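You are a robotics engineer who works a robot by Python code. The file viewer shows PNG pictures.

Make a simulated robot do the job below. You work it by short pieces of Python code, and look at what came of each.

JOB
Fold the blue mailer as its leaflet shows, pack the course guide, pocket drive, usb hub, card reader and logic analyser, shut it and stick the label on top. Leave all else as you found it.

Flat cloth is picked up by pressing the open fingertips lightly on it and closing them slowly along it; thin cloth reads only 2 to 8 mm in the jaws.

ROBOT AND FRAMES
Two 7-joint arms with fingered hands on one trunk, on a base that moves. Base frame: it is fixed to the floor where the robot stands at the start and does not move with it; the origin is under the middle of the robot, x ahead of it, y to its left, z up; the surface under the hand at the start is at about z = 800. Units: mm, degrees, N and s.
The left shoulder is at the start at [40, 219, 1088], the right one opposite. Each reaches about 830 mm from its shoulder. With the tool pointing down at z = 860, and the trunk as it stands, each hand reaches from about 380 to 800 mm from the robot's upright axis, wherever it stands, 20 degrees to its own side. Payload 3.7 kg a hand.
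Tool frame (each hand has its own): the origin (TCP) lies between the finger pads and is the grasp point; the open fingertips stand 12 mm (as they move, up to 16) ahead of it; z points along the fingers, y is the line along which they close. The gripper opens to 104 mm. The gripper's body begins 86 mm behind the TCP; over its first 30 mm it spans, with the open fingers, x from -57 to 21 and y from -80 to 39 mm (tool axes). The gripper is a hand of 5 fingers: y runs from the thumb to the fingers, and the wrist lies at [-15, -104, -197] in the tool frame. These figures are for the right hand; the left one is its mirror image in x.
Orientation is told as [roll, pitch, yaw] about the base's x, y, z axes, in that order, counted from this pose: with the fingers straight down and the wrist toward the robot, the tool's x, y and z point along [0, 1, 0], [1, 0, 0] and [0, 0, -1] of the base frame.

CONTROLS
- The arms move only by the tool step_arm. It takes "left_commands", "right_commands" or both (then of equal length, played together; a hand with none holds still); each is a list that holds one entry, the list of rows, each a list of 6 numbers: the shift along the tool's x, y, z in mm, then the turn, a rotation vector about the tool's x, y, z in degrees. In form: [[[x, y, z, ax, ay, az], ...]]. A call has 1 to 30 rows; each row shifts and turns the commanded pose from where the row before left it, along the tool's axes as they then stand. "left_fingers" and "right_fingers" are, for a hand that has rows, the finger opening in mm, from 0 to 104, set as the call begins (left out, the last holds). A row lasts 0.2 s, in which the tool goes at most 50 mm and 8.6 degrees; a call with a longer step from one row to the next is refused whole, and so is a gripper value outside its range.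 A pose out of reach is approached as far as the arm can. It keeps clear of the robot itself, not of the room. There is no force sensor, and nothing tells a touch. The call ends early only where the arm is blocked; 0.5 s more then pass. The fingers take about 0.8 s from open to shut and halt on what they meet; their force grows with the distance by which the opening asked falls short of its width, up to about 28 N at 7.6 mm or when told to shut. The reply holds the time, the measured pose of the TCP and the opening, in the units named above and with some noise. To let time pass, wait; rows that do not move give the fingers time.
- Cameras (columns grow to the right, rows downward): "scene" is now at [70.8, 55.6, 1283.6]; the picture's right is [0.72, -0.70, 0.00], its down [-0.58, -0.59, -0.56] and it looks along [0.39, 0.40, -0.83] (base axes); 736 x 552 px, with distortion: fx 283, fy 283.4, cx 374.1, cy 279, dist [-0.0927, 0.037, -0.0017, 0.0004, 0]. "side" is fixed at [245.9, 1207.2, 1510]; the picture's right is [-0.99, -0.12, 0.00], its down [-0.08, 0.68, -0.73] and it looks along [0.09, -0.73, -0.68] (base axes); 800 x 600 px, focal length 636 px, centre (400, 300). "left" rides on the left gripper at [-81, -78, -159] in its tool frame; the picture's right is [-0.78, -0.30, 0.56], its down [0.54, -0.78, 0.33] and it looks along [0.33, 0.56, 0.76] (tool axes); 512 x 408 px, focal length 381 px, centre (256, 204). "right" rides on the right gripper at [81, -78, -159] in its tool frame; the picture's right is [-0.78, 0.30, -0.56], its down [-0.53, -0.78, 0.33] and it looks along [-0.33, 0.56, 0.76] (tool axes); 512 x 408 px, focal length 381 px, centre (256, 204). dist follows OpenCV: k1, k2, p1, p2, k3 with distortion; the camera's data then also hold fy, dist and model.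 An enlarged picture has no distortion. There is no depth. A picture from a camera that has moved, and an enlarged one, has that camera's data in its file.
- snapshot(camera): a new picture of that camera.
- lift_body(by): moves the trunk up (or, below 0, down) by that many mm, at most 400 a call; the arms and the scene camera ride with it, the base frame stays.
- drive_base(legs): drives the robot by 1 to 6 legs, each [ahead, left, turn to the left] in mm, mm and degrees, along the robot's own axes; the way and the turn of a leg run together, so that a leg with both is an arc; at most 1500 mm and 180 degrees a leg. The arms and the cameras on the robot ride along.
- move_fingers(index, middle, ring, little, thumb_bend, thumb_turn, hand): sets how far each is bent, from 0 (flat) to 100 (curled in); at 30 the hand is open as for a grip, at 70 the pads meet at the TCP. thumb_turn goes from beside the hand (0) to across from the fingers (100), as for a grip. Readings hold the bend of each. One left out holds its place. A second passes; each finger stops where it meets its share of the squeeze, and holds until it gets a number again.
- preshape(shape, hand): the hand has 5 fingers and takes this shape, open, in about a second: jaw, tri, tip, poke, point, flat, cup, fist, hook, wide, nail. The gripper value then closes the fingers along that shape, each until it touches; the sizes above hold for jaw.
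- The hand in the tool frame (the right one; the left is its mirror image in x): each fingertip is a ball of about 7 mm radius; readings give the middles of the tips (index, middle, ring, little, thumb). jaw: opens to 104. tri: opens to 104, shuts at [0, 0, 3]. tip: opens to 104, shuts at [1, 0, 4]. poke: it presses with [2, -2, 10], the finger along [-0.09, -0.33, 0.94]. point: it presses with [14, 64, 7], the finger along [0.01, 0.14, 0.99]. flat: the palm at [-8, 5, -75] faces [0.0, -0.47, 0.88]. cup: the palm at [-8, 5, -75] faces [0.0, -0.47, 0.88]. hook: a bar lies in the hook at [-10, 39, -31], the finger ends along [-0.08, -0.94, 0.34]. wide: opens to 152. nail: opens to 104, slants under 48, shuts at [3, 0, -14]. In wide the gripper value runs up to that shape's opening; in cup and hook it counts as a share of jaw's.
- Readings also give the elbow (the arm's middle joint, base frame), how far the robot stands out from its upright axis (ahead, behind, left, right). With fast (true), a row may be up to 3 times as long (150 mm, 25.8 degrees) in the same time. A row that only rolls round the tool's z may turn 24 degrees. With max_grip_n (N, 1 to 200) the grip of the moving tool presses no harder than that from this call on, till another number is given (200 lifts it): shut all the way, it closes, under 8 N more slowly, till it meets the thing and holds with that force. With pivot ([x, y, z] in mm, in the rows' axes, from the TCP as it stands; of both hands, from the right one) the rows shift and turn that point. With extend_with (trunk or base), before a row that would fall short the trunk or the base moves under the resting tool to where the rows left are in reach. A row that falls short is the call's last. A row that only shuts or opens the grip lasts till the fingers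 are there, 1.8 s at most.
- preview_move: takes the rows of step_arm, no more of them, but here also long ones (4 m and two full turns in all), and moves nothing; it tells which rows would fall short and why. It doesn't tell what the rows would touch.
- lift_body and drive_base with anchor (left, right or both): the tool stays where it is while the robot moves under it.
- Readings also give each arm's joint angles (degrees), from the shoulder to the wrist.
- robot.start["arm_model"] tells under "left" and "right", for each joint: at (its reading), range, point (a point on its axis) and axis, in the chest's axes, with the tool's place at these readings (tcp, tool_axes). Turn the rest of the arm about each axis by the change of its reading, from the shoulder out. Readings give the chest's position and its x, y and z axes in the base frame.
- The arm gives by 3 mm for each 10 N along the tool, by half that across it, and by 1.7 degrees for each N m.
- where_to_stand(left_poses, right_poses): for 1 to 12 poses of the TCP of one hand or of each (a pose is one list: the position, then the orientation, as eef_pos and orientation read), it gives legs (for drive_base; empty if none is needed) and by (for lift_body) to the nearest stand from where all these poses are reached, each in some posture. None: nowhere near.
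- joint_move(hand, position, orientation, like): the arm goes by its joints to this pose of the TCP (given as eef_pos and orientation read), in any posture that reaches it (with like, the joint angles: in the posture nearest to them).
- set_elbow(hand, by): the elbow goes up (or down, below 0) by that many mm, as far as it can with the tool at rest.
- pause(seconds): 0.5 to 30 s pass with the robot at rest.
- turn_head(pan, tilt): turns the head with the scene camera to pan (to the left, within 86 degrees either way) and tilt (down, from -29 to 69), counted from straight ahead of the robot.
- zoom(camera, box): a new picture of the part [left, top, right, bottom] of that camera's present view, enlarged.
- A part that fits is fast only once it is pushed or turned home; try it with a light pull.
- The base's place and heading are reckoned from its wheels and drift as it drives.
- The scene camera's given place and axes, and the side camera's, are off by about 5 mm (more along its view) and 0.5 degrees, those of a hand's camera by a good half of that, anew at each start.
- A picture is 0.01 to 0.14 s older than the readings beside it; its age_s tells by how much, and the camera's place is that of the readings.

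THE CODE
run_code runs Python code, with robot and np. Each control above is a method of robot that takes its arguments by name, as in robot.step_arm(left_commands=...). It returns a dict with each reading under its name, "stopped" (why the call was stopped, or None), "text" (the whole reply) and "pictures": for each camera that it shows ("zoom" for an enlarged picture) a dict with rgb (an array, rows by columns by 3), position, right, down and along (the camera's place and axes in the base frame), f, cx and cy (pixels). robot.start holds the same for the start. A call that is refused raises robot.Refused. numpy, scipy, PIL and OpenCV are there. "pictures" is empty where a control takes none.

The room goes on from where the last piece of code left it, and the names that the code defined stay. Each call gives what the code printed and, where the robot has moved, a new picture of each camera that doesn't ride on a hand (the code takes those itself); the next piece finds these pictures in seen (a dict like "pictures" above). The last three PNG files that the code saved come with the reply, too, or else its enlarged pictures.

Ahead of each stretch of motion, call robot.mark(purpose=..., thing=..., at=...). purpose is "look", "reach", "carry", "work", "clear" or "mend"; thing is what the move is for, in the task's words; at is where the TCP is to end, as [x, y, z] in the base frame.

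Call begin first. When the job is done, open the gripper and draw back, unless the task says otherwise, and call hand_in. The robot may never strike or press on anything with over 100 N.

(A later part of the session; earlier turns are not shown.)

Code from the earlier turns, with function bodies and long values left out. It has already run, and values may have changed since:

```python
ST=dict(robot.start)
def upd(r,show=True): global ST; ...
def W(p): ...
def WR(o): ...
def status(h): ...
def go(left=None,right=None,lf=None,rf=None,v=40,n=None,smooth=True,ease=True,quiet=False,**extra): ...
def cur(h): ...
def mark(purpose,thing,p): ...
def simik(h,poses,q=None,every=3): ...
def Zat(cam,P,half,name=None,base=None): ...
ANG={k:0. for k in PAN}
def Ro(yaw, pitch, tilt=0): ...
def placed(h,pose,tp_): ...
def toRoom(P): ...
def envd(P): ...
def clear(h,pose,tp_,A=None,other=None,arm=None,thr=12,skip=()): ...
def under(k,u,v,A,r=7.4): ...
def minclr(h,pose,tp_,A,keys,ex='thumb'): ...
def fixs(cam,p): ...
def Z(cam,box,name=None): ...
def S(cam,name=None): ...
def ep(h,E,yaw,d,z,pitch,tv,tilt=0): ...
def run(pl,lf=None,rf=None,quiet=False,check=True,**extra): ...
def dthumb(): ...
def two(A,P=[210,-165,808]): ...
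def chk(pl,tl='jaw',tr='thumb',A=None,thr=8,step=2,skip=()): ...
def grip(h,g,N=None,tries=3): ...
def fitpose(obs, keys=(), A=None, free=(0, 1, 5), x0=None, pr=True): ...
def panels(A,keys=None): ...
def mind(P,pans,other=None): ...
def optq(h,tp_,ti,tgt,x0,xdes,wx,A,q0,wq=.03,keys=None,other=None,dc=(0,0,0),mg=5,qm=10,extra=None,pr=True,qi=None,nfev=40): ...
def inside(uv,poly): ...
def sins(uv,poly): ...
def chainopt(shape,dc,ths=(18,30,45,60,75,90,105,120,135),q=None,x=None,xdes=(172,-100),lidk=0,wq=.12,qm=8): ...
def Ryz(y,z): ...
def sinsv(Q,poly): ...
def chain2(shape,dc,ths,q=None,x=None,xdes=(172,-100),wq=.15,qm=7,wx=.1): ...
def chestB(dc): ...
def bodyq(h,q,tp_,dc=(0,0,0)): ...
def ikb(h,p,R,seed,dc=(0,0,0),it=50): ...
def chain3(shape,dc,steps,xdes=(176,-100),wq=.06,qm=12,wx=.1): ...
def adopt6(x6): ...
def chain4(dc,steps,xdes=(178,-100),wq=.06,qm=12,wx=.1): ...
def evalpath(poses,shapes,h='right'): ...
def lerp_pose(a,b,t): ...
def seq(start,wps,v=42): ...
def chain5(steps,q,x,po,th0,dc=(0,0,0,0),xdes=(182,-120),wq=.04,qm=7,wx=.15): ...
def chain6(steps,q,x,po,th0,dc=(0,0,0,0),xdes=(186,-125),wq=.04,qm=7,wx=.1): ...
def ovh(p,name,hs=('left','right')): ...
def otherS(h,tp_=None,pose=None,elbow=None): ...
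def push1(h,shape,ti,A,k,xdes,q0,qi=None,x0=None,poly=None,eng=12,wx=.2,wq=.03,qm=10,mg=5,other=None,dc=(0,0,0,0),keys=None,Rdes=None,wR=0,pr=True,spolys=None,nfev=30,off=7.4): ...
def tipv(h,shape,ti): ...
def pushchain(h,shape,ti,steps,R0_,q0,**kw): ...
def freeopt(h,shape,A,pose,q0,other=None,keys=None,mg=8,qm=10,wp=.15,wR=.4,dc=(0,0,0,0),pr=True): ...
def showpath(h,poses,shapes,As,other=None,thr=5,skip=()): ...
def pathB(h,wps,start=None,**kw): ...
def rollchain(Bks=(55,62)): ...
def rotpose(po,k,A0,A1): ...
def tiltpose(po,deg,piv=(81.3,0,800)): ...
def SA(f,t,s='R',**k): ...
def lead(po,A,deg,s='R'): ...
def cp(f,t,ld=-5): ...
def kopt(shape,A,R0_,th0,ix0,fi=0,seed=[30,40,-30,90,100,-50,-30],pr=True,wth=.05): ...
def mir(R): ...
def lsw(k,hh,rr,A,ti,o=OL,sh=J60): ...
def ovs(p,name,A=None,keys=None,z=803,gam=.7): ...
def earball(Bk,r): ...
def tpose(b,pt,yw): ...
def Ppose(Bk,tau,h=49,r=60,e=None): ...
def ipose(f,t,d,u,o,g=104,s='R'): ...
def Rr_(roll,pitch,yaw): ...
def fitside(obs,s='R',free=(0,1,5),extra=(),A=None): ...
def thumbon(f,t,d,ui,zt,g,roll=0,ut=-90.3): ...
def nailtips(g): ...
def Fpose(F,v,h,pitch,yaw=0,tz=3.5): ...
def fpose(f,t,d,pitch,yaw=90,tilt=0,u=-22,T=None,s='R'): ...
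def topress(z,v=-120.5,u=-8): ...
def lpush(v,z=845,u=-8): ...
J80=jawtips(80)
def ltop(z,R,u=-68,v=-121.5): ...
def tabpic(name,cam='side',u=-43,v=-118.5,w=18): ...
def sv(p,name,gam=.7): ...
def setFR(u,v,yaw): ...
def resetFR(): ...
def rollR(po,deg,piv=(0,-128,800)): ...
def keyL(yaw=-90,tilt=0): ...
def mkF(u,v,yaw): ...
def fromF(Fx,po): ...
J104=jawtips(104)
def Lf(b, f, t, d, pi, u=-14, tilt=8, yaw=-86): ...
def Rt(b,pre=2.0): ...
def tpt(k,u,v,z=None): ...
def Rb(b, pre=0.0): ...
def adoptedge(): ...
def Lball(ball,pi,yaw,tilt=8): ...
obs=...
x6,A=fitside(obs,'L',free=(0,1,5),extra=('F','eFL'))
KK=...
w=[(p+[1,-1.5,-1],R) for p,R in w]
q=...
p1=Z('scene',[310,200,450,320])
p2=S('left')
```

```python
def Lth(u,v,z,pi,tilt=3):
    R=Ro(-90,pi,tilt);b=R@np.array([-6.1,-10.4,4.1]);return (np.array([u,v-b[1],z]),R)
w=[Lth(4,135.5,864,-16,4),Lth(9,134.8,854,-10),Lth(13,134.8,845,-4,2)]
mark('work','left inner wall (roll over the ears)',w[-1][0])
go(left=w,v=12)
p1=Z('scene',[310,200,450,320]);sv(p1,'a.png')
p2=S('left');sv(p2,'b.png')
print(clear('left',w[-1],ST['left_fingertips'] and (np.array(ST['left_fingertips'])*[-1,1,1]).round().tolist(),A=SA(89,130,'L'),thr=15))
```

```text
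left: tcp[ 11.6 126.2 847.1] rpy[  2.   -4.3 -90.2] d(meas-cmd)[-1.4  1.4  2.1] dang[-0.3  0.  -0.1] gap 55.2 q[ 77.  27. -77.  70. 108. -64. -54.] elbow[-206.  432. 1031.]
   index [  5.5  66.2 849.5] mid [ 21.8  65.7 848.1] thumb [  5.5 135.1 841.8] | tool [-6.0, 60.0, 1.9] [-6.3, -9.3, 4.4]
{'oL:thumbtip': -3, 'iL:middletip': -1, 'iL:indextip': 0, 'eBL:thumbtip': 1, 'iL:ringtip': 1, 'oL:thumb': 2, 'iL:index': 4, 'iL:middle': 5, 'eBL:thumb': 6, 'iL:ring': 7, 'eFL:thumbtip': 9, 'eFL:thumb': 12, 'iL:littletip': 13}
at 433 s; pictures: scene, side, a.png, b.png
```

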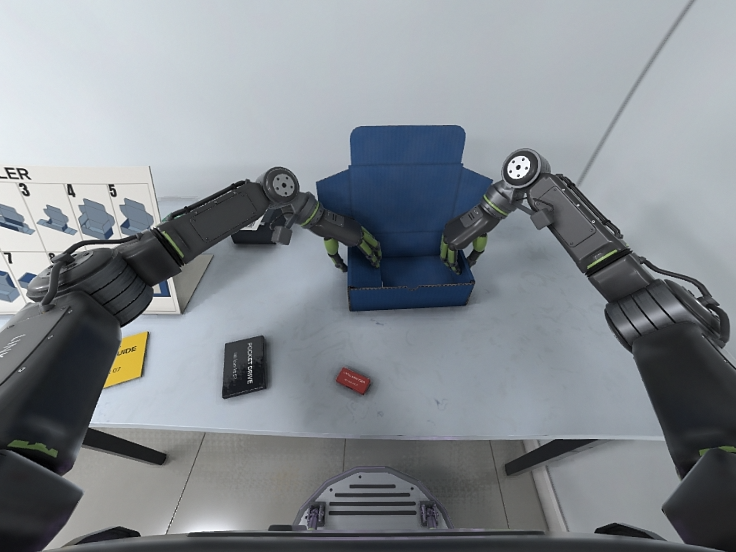

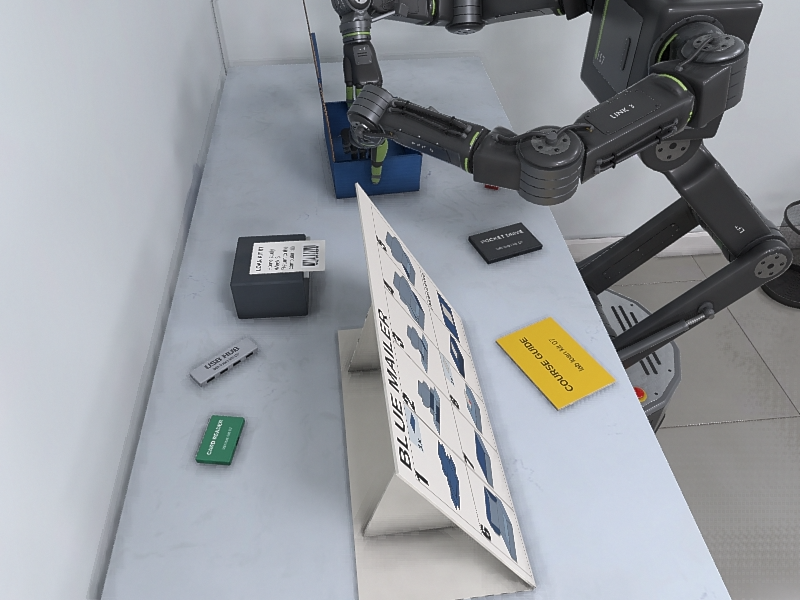

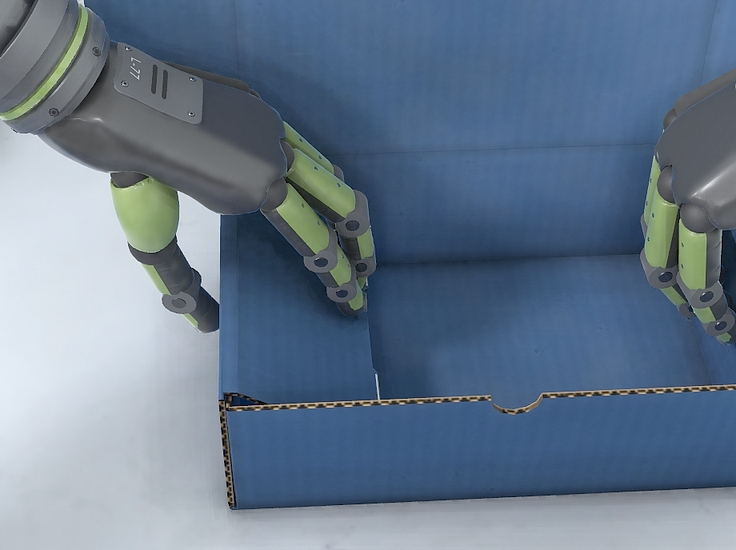

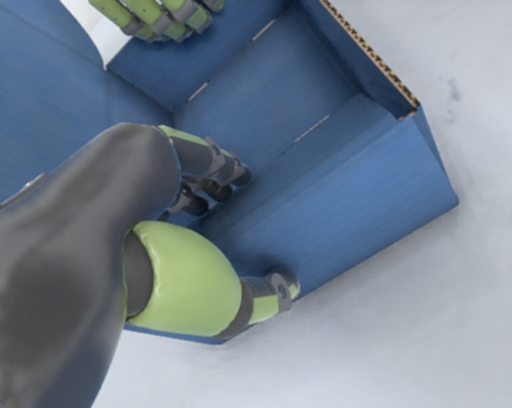

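```python
r=upd(robot.move_fingers(hand='left',index=47,middle=47,ring=47,little=47))
print(ST['left_bend'],ST['left_fingertips'])
assert ST['left_fingertips'][0][1]<45 and ST['left_fingertips'][1][1]<45
go(left=[Lth(14,134.5,822,-3,2)],v=12)
p1=Z('scene',[325,225,415,300]);sv(p1,'a.png')
p2=S('left');sv(p2,'b.png')
p3=Zat('right',W([0,110,820]),110);sv(p3,'c.png')
```

```text
[38.0, 44.0, 48.0, 47.0, 70.0, 100.0] [[-5.7, 43.9, 7.0], [10.3, 41.0, 4.8], [26.8, 36.2, -0.5], [43.2, 38.6, -11.0], [0.1, -11.6, 3.9]]
left: tcp[ 11.2 127.8 823. ] rpy[  2.2  -3.2 -90.4] d(meas-cmd)[-2.8  3.5  1. ] dang[-0.2 -0.2 -0.3] gap 38.1 q[ 76.  27. -80.  69. 107. -62. -55.] elbow[-205.  432. 1022.]
   index [  5.   80.8 819.2] mid [ 22.6  94.  823.6] thumb [ 11.5 133.7 820.7] | tool [-6.1, 46.8, 6.2] [0.2, -6.0, 2.0]
at 435 s; pictures: scene, side, a.png, b.png, c.png
```

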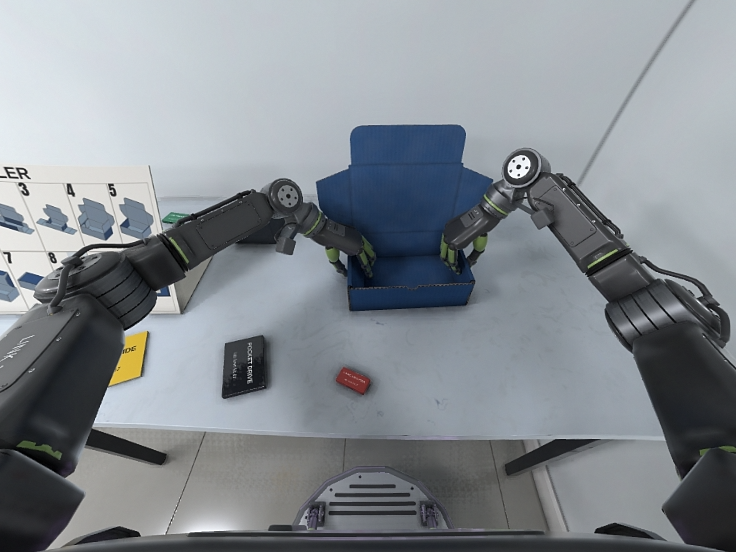

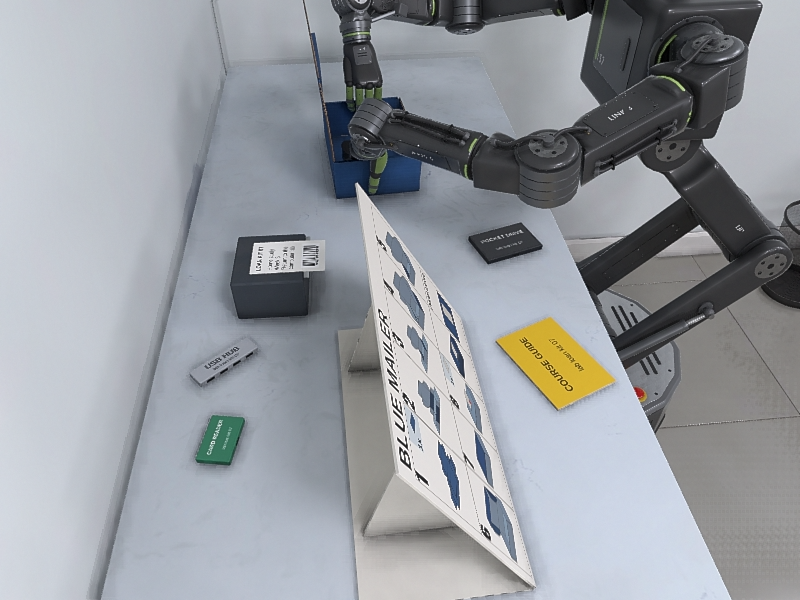

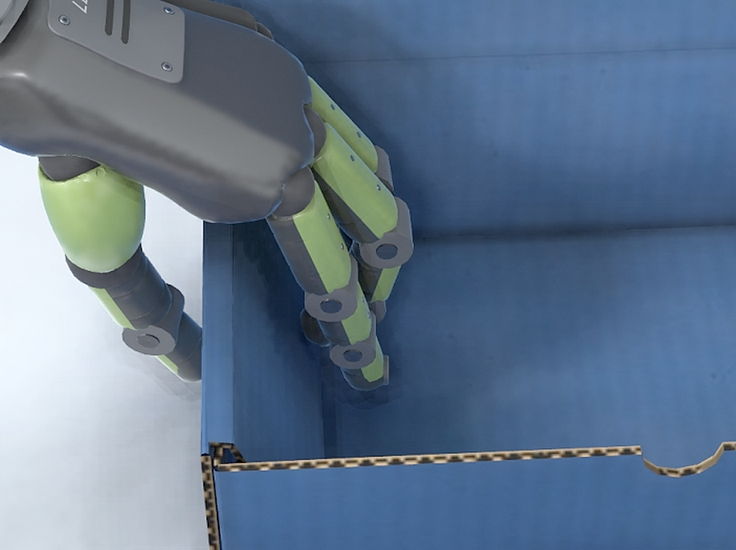

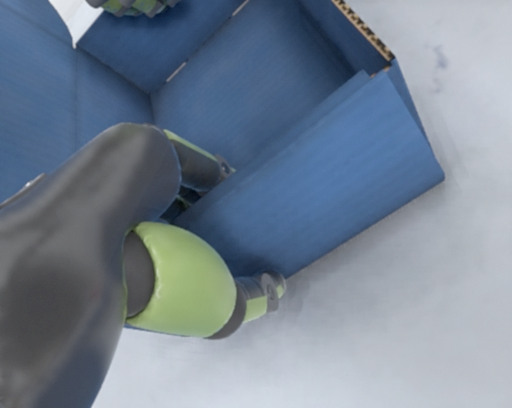

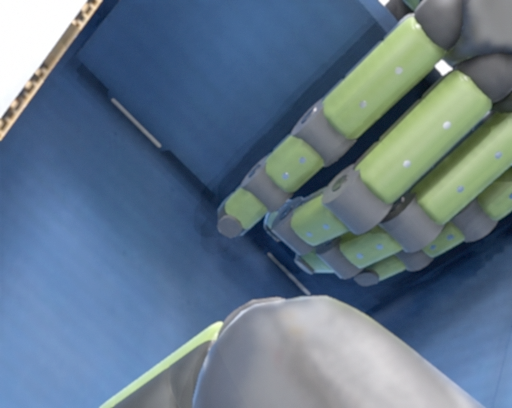

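```python
mark('work','left inner wall (press out against the ears)',cur('left')[0])
grip('left',0,200)
status('left')
p1=Z('scene',[325,225,415,300]);sv(p1,'a.png')
p3=Zat('right',W([0,115,815]),90);sv(p3,'c.png',.6)
```

```text
left gap 39.6 t 436.1 [[-6.2, 47.3, 3.4], [11.5, 35.7, 3.8], [28.2, 35.9, 1.5], [42.8, 29.6, -11.0], [0.4, -10.7, 2.8]]
left: tcp[ 10.5 126.9 821.9] rpy[  2.1  -3.1 -90.4] d(meas-cmd)[-3.5  2.6 -0.1] dang[-0.1 -0.1 -0.3] gap 39.6 q[ 76.  27. -80.  69. 107. -62. -55.] elbow[-206.  430. 1021.]
   index [  4.1  79.5 820.8] mid [ 21.9  91.  820.5] thumb [ 11.1 137.4 818.5] | tool [-6.2, 47.3, 3.4] [0.4, -10.7, 2.8]
at 437 s; pictures: scene, side, a.png, c.png
```

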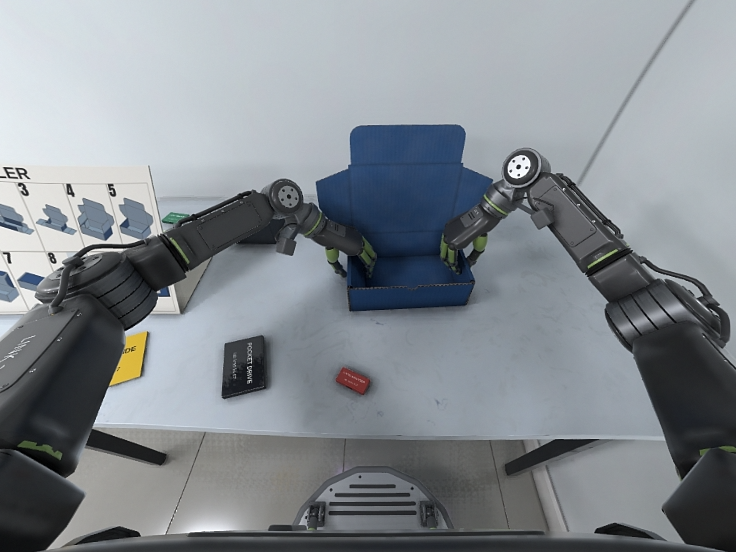

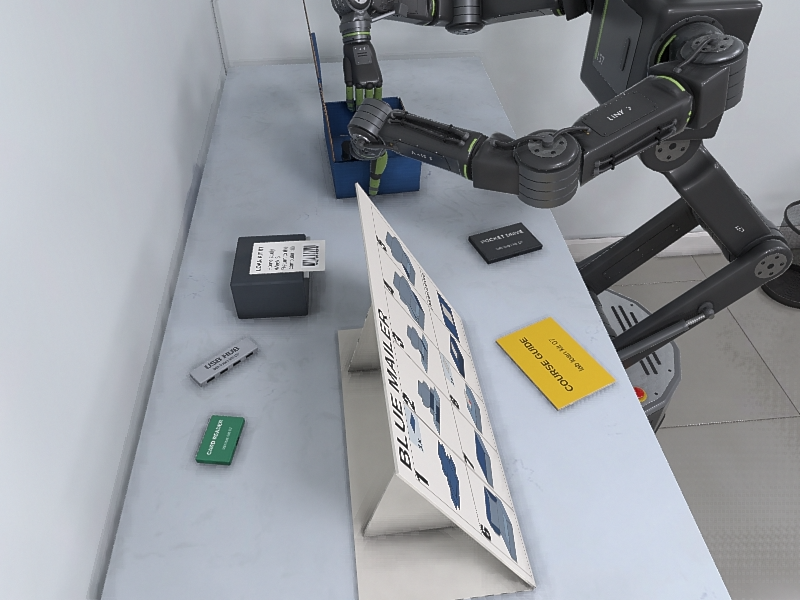

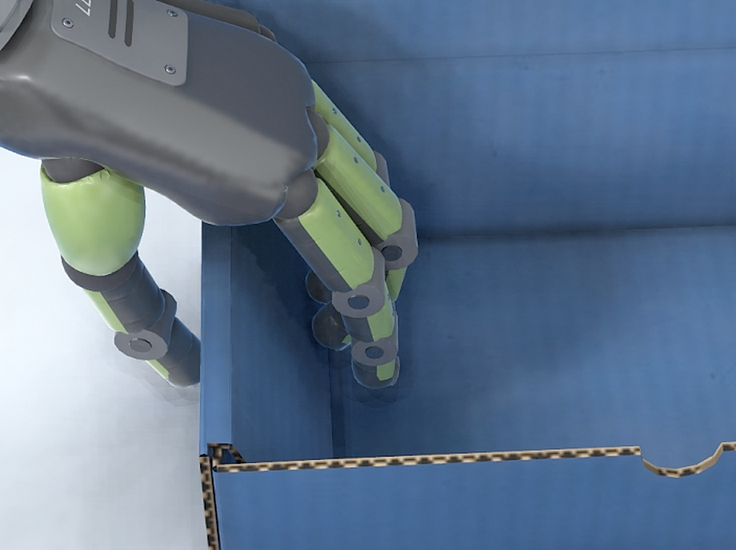

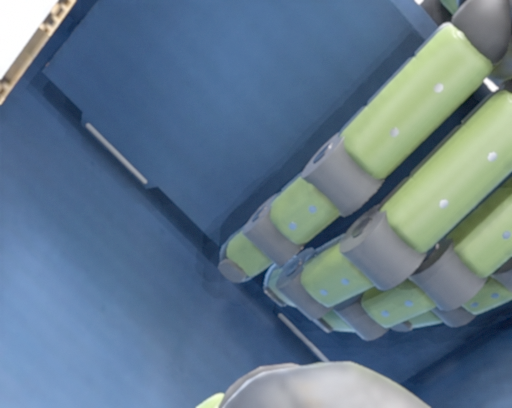

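```python
r=upd(robot.pause(seconds=1.0));status('left');print(ST.get('left_shape'),ST.get('left_bend'),ST['left_fingertips'])
p3=Zat('right',W([0,115,815]),90);sv(p3,'c.png',.6)
```

```text
left: tcp[ 12.5 133.2 818.8] rpy[  2.2  -2.8 -90.2] d(meas-cmd)[-1.5  8.9 -3.2] dang[ 0.2 -0.2 -0.1] gap 17.5 q[ 76.  27. -80.  69. 107. -62. -55.] elbow[-209.  434. 1022.]
   index [  6.2 113.3 816.1] mid [ 24.  111.2 817.6] thumb [ 12.8 130.8 819.2] | tool [-6.4, 19.8, 3.4] [0.3, 2.4, -0.3]
jaw [61.0, 61.0, 60.0, 59.0, 75.0, 100.0] [[-6.4, 19.8, 3.4], [11.5, 21.9, 2.7], [26.8, 21.0, 0.6], [41.8, 22.3, -11.7], [0.3, 2.4, -0.3]]
at 440 s; pictures: scene, side, c.png
```

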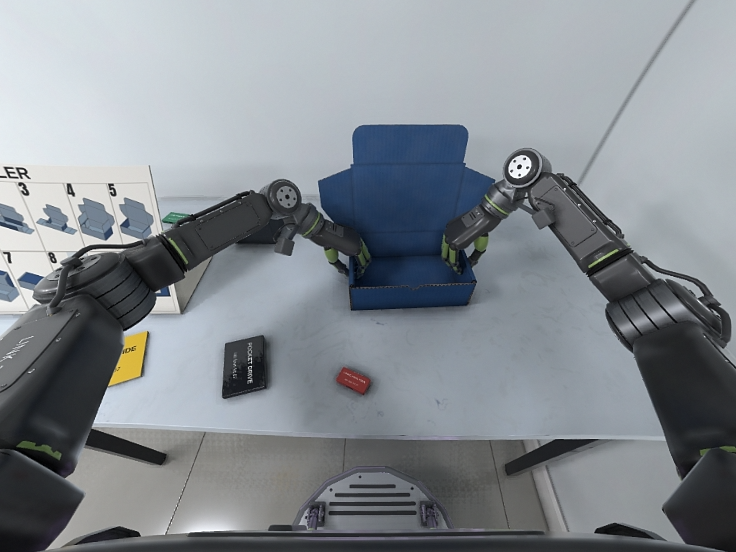

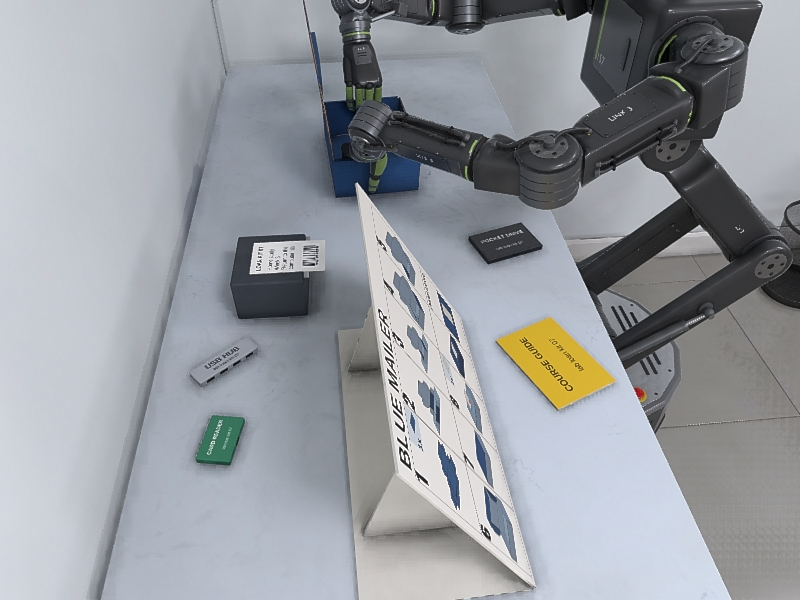

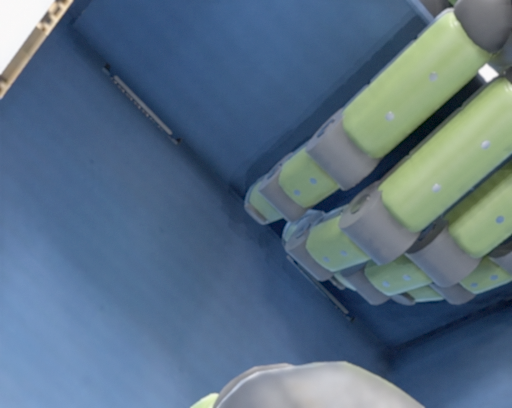

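```python
pl_,Rl=cur('left');pr_,Rr_0=cur('right')
mark('clear','right wall',pr_+[0,0,6])
go(left=[(pl_+[0,5,0],Rl)],right=[(pr_+[0,-2,6],Rr_0)],v=6,max_grip_n=11,quiet=True)
grip('right',44)
status('left');status('right')
p3=Zat('right',W([-20,115,815]),70);sv(p3,'c.png',.6)
p5=Z('side',[325,90,415,157]);sv(p5,'b.png')
p1=Z('scene',[335,225,495,330]);ovs(p1,'a.png',A=SA(90,180,'L'),keys=['oL','oR','F','floor'])
```

```text
right gap 43.5 t 441.8 [[6.2, 28.8, 4.2], [-10.8, 29.2, 4.1], [-27.8, 30.4, 0.7], [-43.9, 30.7, -11.9], [0.5, -30.7, 2.3]]
left: tcp[ 12.  130.6 821.6] rpy[  2.1  -3.1 -90.4] d(meas-cmd)[-2.   1.3 -0.4] dang[-0.1 -0.1 -0.3] gap 13.9 q[ 76.  27. -79.  70. 107. -62. -55.] elbow[-207.  434. 1020.]
   index [  5.9 108.4 818.3] mid [ 22.9 109.5 820.1] thumb [ 10.3 128.9 820.7] | tool [-6.1, 22.1, 4.3] [-1.8, 1.7, 0.9]
right: tcp[ -21.2 -123.   857.5] rpy[ 1.4  8.5 95.2] d(meas-cmd)[-0.9 -1.5 -0.7] dang[ 0.2  0.1 -0. ] gap 43.5 q[ 67.  33. -51.  70.  89. -97. -66.] elbow[-267. -293.  995.]
   index [-30.  -95.8 849.2] mid [-13.1 -93.9 848.9] thumb [ -18.9 -153.6  859.8] | tool [6.2, 28.8, 4.2] [0.5, -30.7, 2.3]
at 442 s; pictures: scene, side, c.png, b.png, a.png
```

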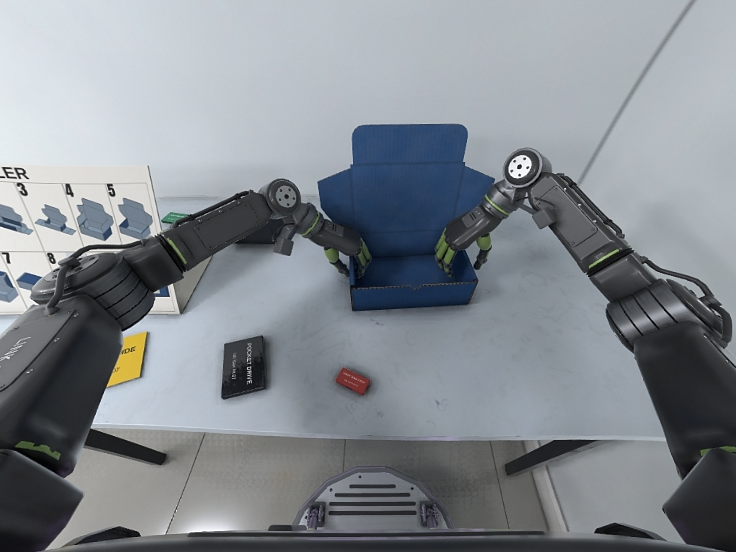

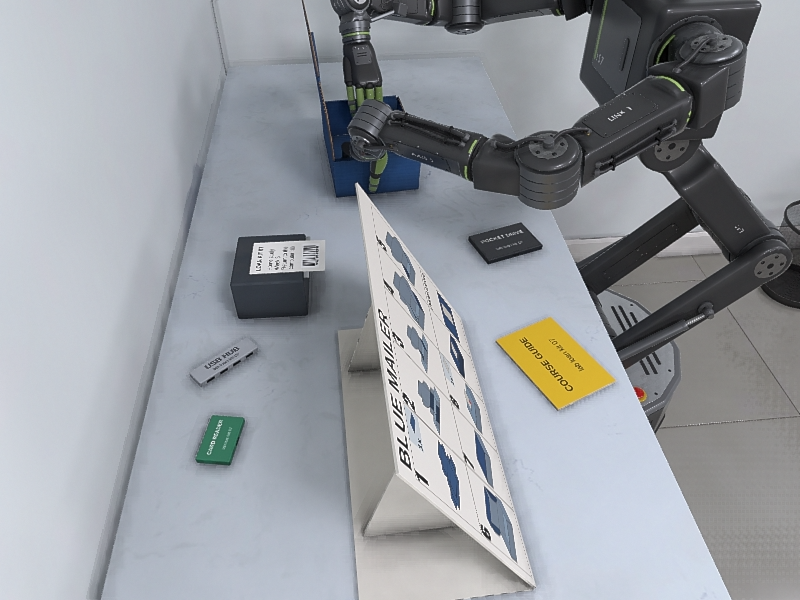

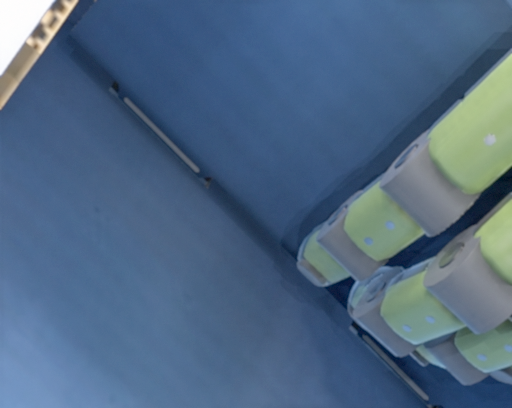

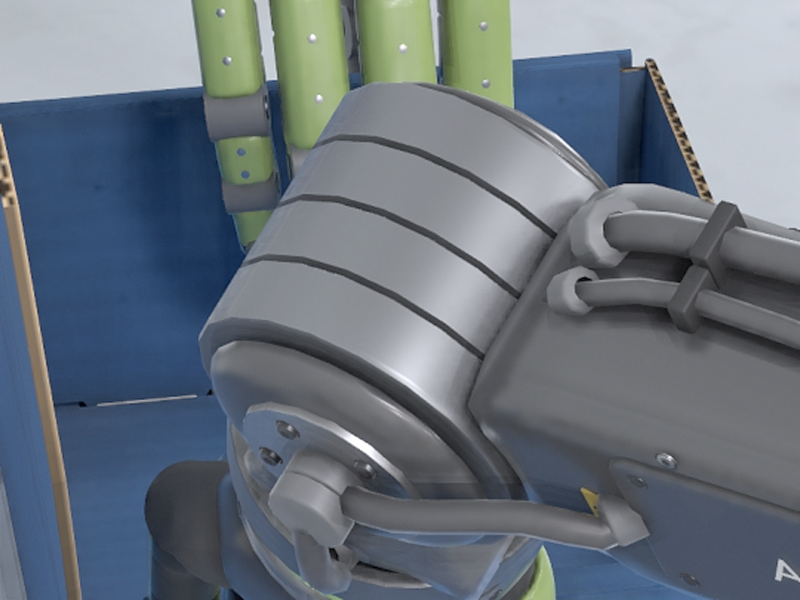

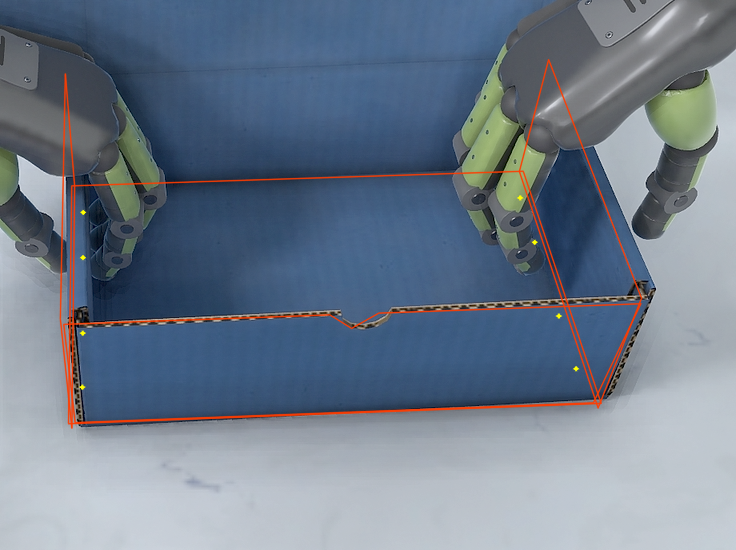

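```python
ANG.update(oL=90,sL=90,iL=90,eFL=90,eBL=90)
p2=Z('side',[315,140,435,230]);sv(p2,'b.png')
obs=[(p1,(78,326),'F',(-160,123.5,801.5)),(p1,(644,298),'F',(-160,-123.5,801.5)),(p1,(81,425),'oL',(-82.8,126.5,801.5)),(p1,(607,400),'oR',(-82.8,-126.5,801.5)),(p1,(653,290),'oR',(-82.8,-205,801.5)),(p1,(72,319),'oL',(-82.8,205,801.5)),(p1,(68,177),'oL',(82.8,205,800.5)),(p1,(594,147),'oR',(82.8,-205,800.5))]
x6,A,_=fitpose(obs,keys=('F',),free=(0,1,5))
adopt6(x6);ANG.update(F=A['F'])
ovs(p2,'c.png',keys=['oL','F','Bk'])
p=Zat('scene',W([-60,122,882]),22);ovs(p,'a.png',keys=['sL','oL','iL'])
status('left')
RR=Ro(88,-12,8)
def rtop(z,R,u=-68,v=121.5): return (np.array([u,v,z])-R@tipv('right',J80,0),R)
oth=otherS('left')
for u in (-70,-66):
    po=rtop(885,RR,u,122.5)
    Pp,r,N=placed('right',po,J80);d=(np.linalg.norm(Pp[:,None]-oth[0][None],axis=2)-oth[1]).min(1)-r
    print(u,po[0],[ (N[i],round(d[i])) for i in np.argsort(d)[:3]],clear('right',po,J80,thr=4))
    q,e,mg,Pj=ikb('right',*po,np.array([90,24,-100,93,105,-30,-27.]));print(e,mg,q.round())
```

```text
pose [-18.   -4.7   0.    0.    0.    0.1] {'F': 101.9} res [ -1.3  -2.1   2.    0.8  -1.3  16.2   7.1  18.6   6.8  17.4  -1.9  13.6   0.2 -41.1 -12.8 -35.8]
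FR {'C': array([436.4,  30.3,   0. ]), 'Y': np.float64(16.71958138380273)}
left: tcp[ 30.4 135.3 821.6] rpy[  2.1  -3.1 -90.5] d(meas-cmd)[-2.   1.3 -0.4] dang[-0.1 -0.1 -0.3] gap 13.9 q[ 76.  27. -79.  70. 107. -62. -55.] elbow[-188.  439. 1020.]
   index [ 24.2 113.  818.3] mid [ 41.2 114.1 820.1] thumb [ 28.6 133.5 820.7] | tool [-6.1, 22.1, 4.3] [-1.8, 1.7, 0.9]
-70 [-64.9  75.1 880.2] [(np.str_('littletip'), 25), (np.str_('little'), 26), (np.str_('little'), 28)] {'F:thumb': -8, 'F:thumbtip': -6, 'sL:indextip': -3, 'iL:indextip': -2, 'oL:indextip': -1, 'sL:middletip': -1, 'F:indextip': 0, 'oL:middletip': 1, 'iL:middletip': 1, 'eFL:indextip': 3, 'sL:index': 4}
2.3023617196686975e-13 42.91790272917092 [ 73.  37. -73. 101.  99. -53. -39.]
-66 [-60.9  75.1 880.2] [(np.str_('littletip'), 21), (np.str_('little'), 22), (np.str_('little'), 24)] {'F:thumb': -7, 'sL:indextip': -3, 'F:thumbtip': -2, 'iL:indextip': -2, 'F:indextip': -1, 'oL:indextip': -1, 'sL:middletip': -1, 'oL:middletip': 1, 'iL:middletip': 1, 'eFL:indextip': 2, 'sL:index': 4}
2.46452742031655e-13 43.94253741059403 [ 72.  37. -73. 100.  99. -53. -40.]
at 442 s; pictures: b.png, c.png, a.png
```

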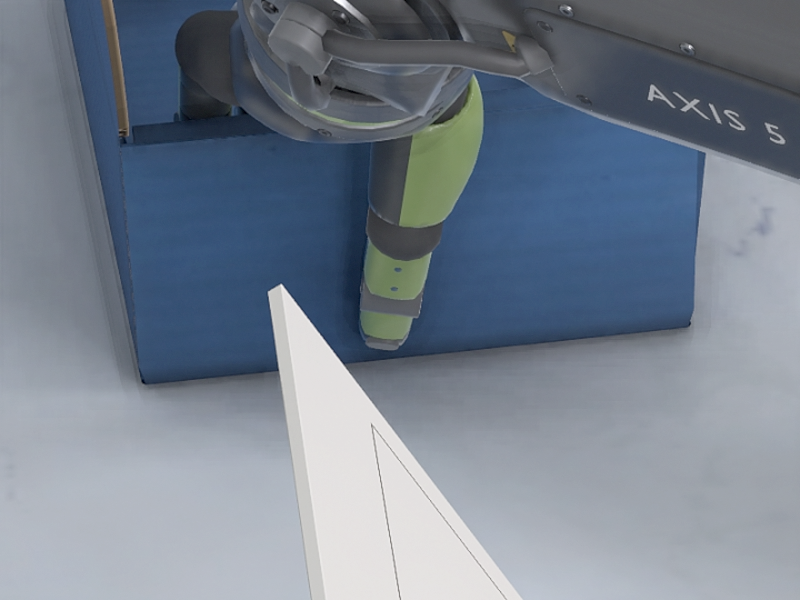

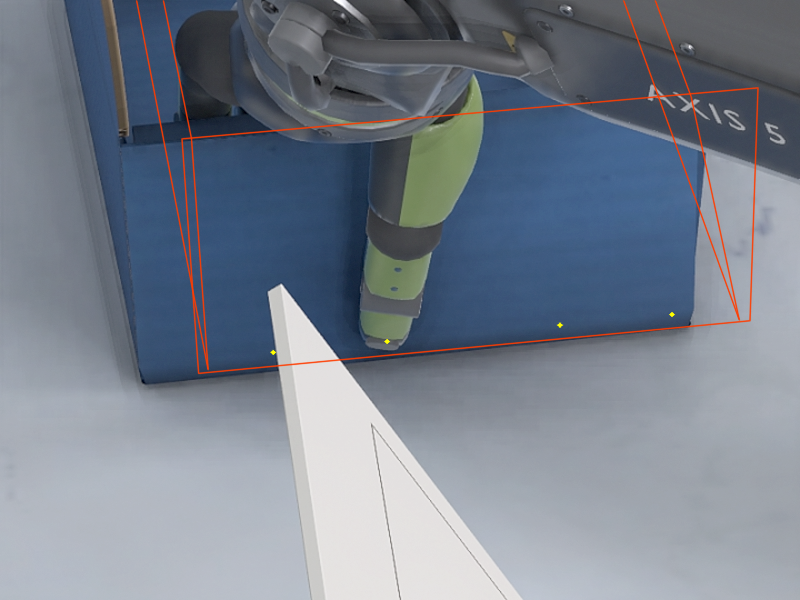

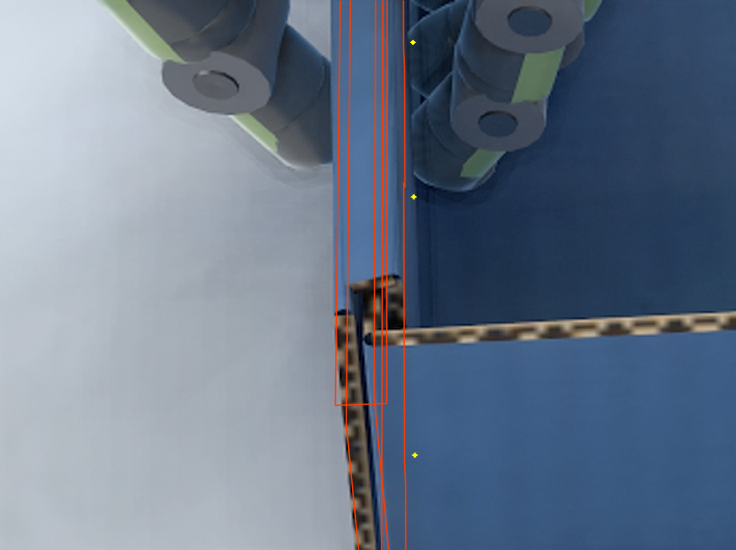

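```python
ANG.update(F=85.4)
obs=obs[:6]+[(p2,(142,383),'oL',(82.8,126.5,800.)),(p2,(691,325),'oL',(-82.8,126.5,800.)),(p2,(122,146),'oL',(82.8,205,800.))]
x6,A,_=fitpose(obs,keys=('F',),free=(0,1,5))
adopt6(x6);ANG.update(F=A['F'])
p=Zat('scene',W([-60,122,882]),22);ovs(p,'a.png',keys=['sL','oL','iL'])
status('left')
oth=otherS('left')
for u in (-70,-66):
  for RR in (Ro(88,-12,8),Ro(92,-12,8)):
    po=rtop(885,RR,u,122.5)
    Pp,r,N=placed('right',po,J80);d=(np.linalg.norm(Pp[:,None]-oth[0][None],axis=2)-oth[1]).min(1)-r
    print(u,po[0],[ (str(N[i]),round(d[i])) for i in np.argsort(d)[:3]],{k:v for k,v in clear('right',po,J80,thr=8).items() if k[0]=='F'})
```

```text
pose [19.9  0.6  0.   0.   0.   0.9] {'F': 86.3} res [-0.7 -0.5  3.  -0.6 -0.6  1.4  1.4  0.   0.5  0.1 -1.2 -0.1 -0.9  1.5  0.3  1.6 -0.7  2. ]
FR {'C': array([455.3,  36.7,   0. ]), 'Y': np.float64(17.598263372464512)}
left: tcp[ 12.6 134.4 821.6] rpy[  2.1  -3.1 -91.4] d(meas-cmd)[-1.9  1.3 -0.4] dang[-0.1 -0.1 -0.3] gap 13.9 q[ 76.  27. -79.  70. 107. -62. -55.] elbow[-201.  441. 1020.]
   index [  6.1 112.3 818.3] mid [ 23.  113.2 820.1] thumb [ 10.7 132.7 820.7] | tool [-6.1, 22.1, 4.3] [-1.8, 1.7, 0.9]
-70 [-64.9  75.1 880.2] [('littletip', 6), ('little', 8), ('little', 11)] {}
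-70 [-61.7  75.5 880.7] [('littletip', 6), ('little', 8), ('little', 11)] {}
-66 [-60.9  75.1 880.2] [('littletip', 2), ('little', 4), ('little', 8)] {}
-66 [-57.7  75.5 880.7] [('littletip', 2), ('little', 4), ('little', 8)] {}
at 442 s; pictures: a.png
```

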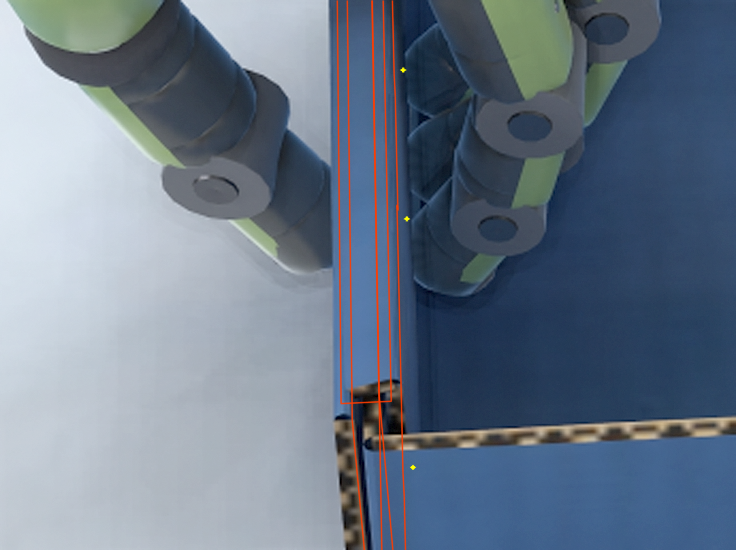

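```python
RR=Ro(50,-12,2)
po=rtop(894,RR,-58,122.0)
pr_,Rr_0=cur('right')
w=[(pr_+[-2,2,50],Ro(92,2,2)),(np.array([-65,-20,918.]),Ro(70,-8,3)),(po[0]+[0,-12,14],RR),po]
poses=pathB('right',w,v=36);print(len(poses))
showpath('right',poses,J80,None,other=oth,thr=6)
pe=rtop(884,RR,-58,122.0);Pp,r,N=placed('right',pe,J80);d=(np.linalg.norm(Pp[:,None]-oth[0][None],axis=2)-oth[1]).min(1)-r
print([ (str(N[i]),round(d[i])) for i in np.argsort(d)[:3]],clear('right',pe,J80,thr=8))
simik('right',[(W(p),WR(R)) for p,R in poses]);
```

```text
11
10 [-84.  82. 888.] {'sL:indextip': 6}
[('ring', 15), ('ring', 16), ('ringtip', 16)] {'sL:indextip': -4, 'iL:indextip': -3, 'oL:indextip': -2, 'eFL:indextip': -1, 'iL:middletip': 2, 'sL:index': 3, 'sL:middletip': 3, 'oL:index': 5, 'iL:index': 5, 'eFL:index': 6, 'eFL:middletip': 6, 'sL:middle': 6, 'iL:middle': 7, 'oL:middletip': 8}
0 tcp [ -24. -117.  872.] err 0 m 23 [ 73.  36. -60.  71.  98. -92. -64.] elb [-269. -300. 1019.] wr [  -2. -194. 1081.]
3 tcp [-39. -88. 915.] err 0 m 37 [ 75.  45. -62.  85. 106. -78. -51.] elb [-298. -335. 1033.] wr [ -48. -201. 1108.]
6 tcp [-71.   1. 917.] err 0 m 36 [ 70.  46. -62. 108.  88. -60. -14.] elb [-308. -340. 1015.] wr [-122. -126. 1094.]
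9 tcp [-84.  76. 896.] err 0 m 27 [ 67.  38. -68. 117.  57. -58.  23.] elb [-283. -305.  994.] wr [-170.  -43. 1064.]
10 tcp [-84.  82. 888.] err 0 m 27 [ 66.  37. -68. 117.  56. -58.  24.] elb [-281. -300.  988.] wr [-170.  -37. 1056.]
at 442 s; pictures: none, as the robot has not moved
```

```python
mark('reach','left inner wall top',po[0])
go(right=w,rf=80,v=36,max_grip_n=200)
p=Zat('scene',W([-55,122,882]),26);sv(p,'a.png')
p=Zat('left',W([-55,122,882]),90);sv(p,'b.png')
p=S('right');sv(p,'c.png',.6)
```

```text
right: tcp[-82.1  81.4 888.5] rpy[ -1.4 -13.5  50.1] d(meas-cmd)[ 1.4 -0.6  0.8] dang[ 0.3 -0.  -0.2] gap 78.3 q[ 52.  31. -51. 117.  53. -69.  14.] elbow[-300. -271.  929.]
   index [-57.1 120.7 895.7] mid [-43.5 109.3 895.9] thumb [-111.5   46.5  875.4] | tool [6.1, 46.6, 3.6] [0.2, -47.4, 2.1]
at 444 s; pictures: scene, side, a.png, b.png, c.png
```

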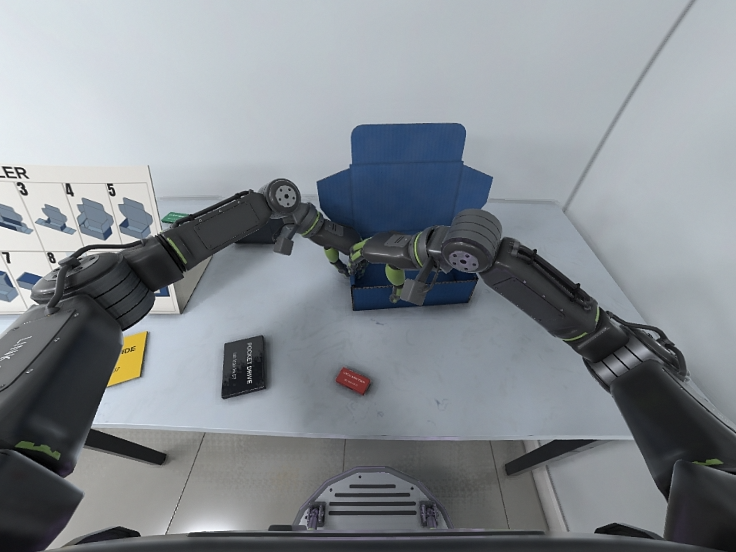

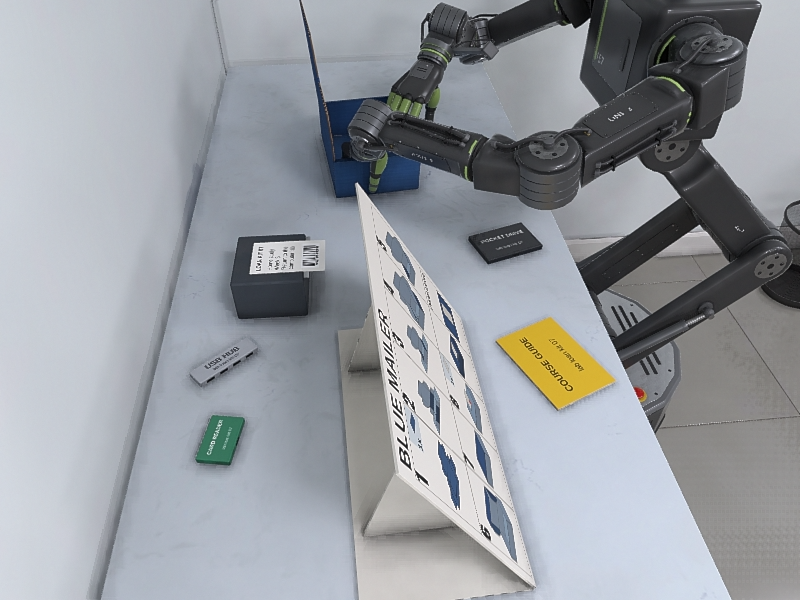

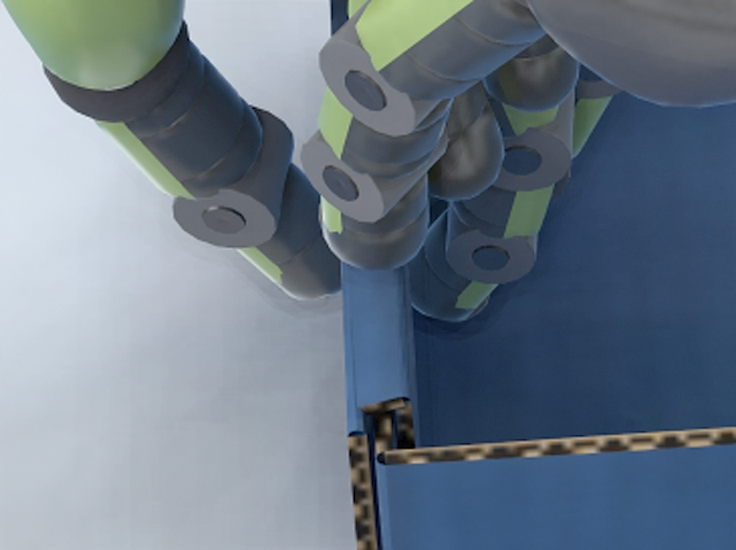

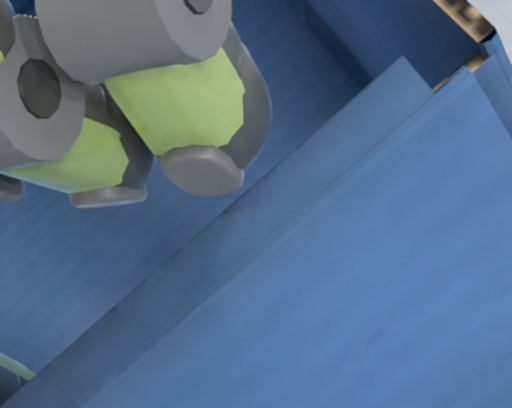

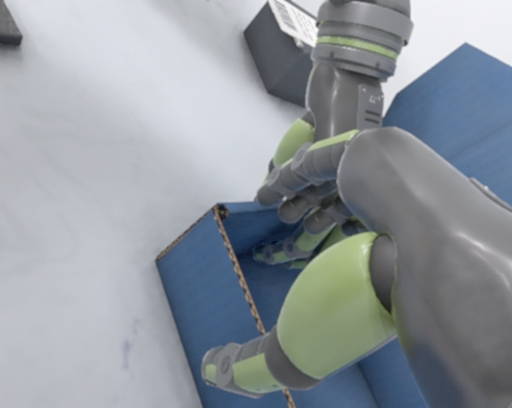

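```python
pe=rtop(874,RR,-58,122.3);pl_,Rl=cur('left')
mark('work','left inner wall top (tabs into slots)',pe[0])
go(right=[rtop(886,RR,-58,122.2),pe],left=[(pl_+[0,0,-1.5],Rl)],v=6)
p=Zat('scene',W([-55,122,882]),26);sv(p,'a.png')
```

```text
left: tcp[ 12.9 134.6 819.2] rpy[  2.1  -3.  -91.3] d(meas-cmd)[-1.6  1.5 -1.3] dang[-0.  -0.1 -0.2] gap 14.5 q[ 76.  27. -79.  69. 107. -62. -56.] elbow[-201.  440. 1024.]
   index [  6.2 113.3 817.5] mid [ 23.3 113.7 818.2] thumb [ 11.1 132.9 818.3] | tool [-6.3, 21.4, 2.6] [-1.8, 1.7, 0.9]
right: tcp[-82.5  82.5 875.7] rpy[ -1.5 -15.1  50.5] d(meas-cmd)[1.1 0.3 8. ] dang[ 1.4 -1.1  0.2] gap 78.8 q[ 50.  32. -51. 116.  51. -65.  12.] elbow[-307. -273.  918.]
   index [-55.7 124.  886.2] mid [-44.2 110.5 884.4] thumb [-111.4   47.7  861.3] | tool [5.8, 50.1, 2.5] [0.2, -47.4, 2.1]
at 446 s; pictures: scene, side, a.png
```

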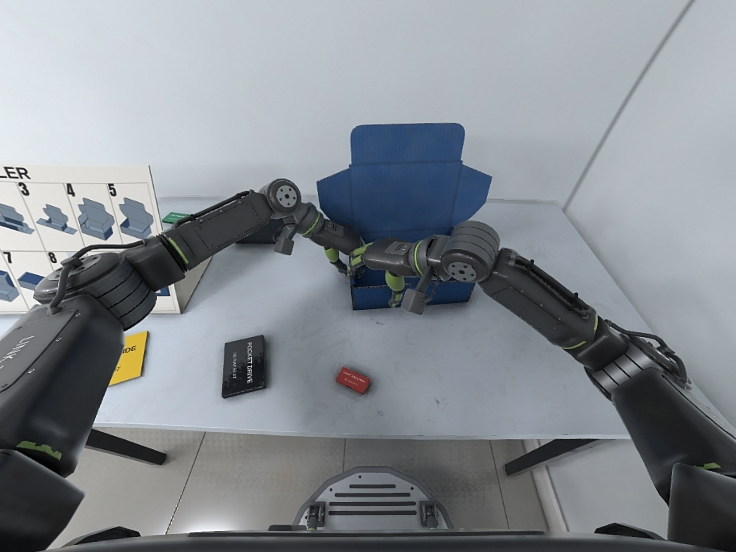

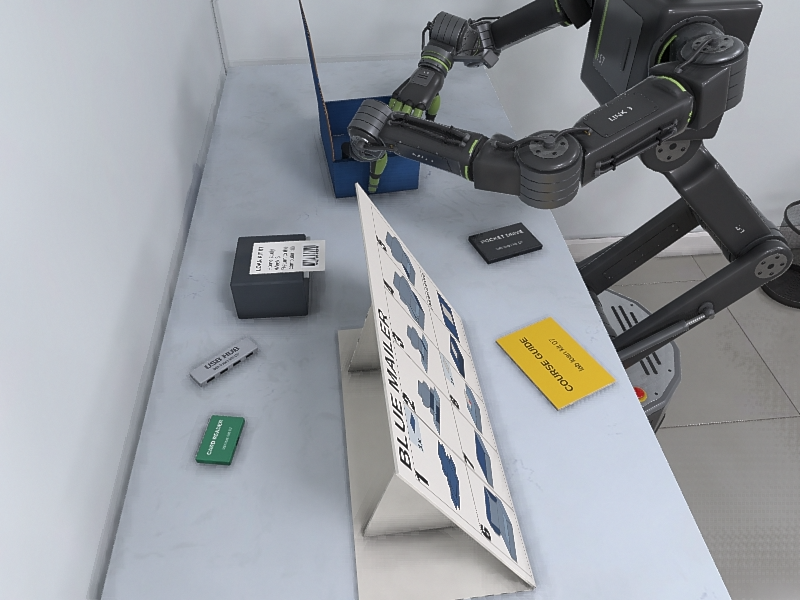

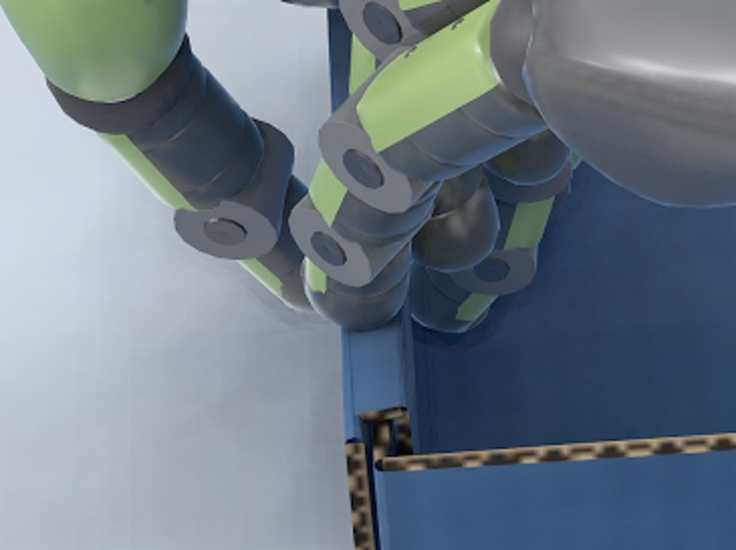

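```python
pe=rtop(868,RR,-59,119.0)
go(right=[pe],v=3)
p=Zat('scene',W([-55,122,882]),26);sv(p,'a.png')
```

```text
right: tcp[-82.9  81.1 875.3] rpy[ -1.6 -16.   50.6] d(meas-cmd)[ 1.6  2.1 13.6] dang[ 2.1 -1.7  0.3] gap 79.3 q[ 49.  32. -51. 117.  51. -64.  12.] elbow[-312. -274.  916.]
   index [-56.4 123.5 886.1] mid [-44.8 109.1 884.7] thumb [-111.6   46.4  860.2] | tool [6.5, 50.7, 3.1] [0.2, -47.4, 2.1]
at 447 s; pictures: scene, side, a.png
```

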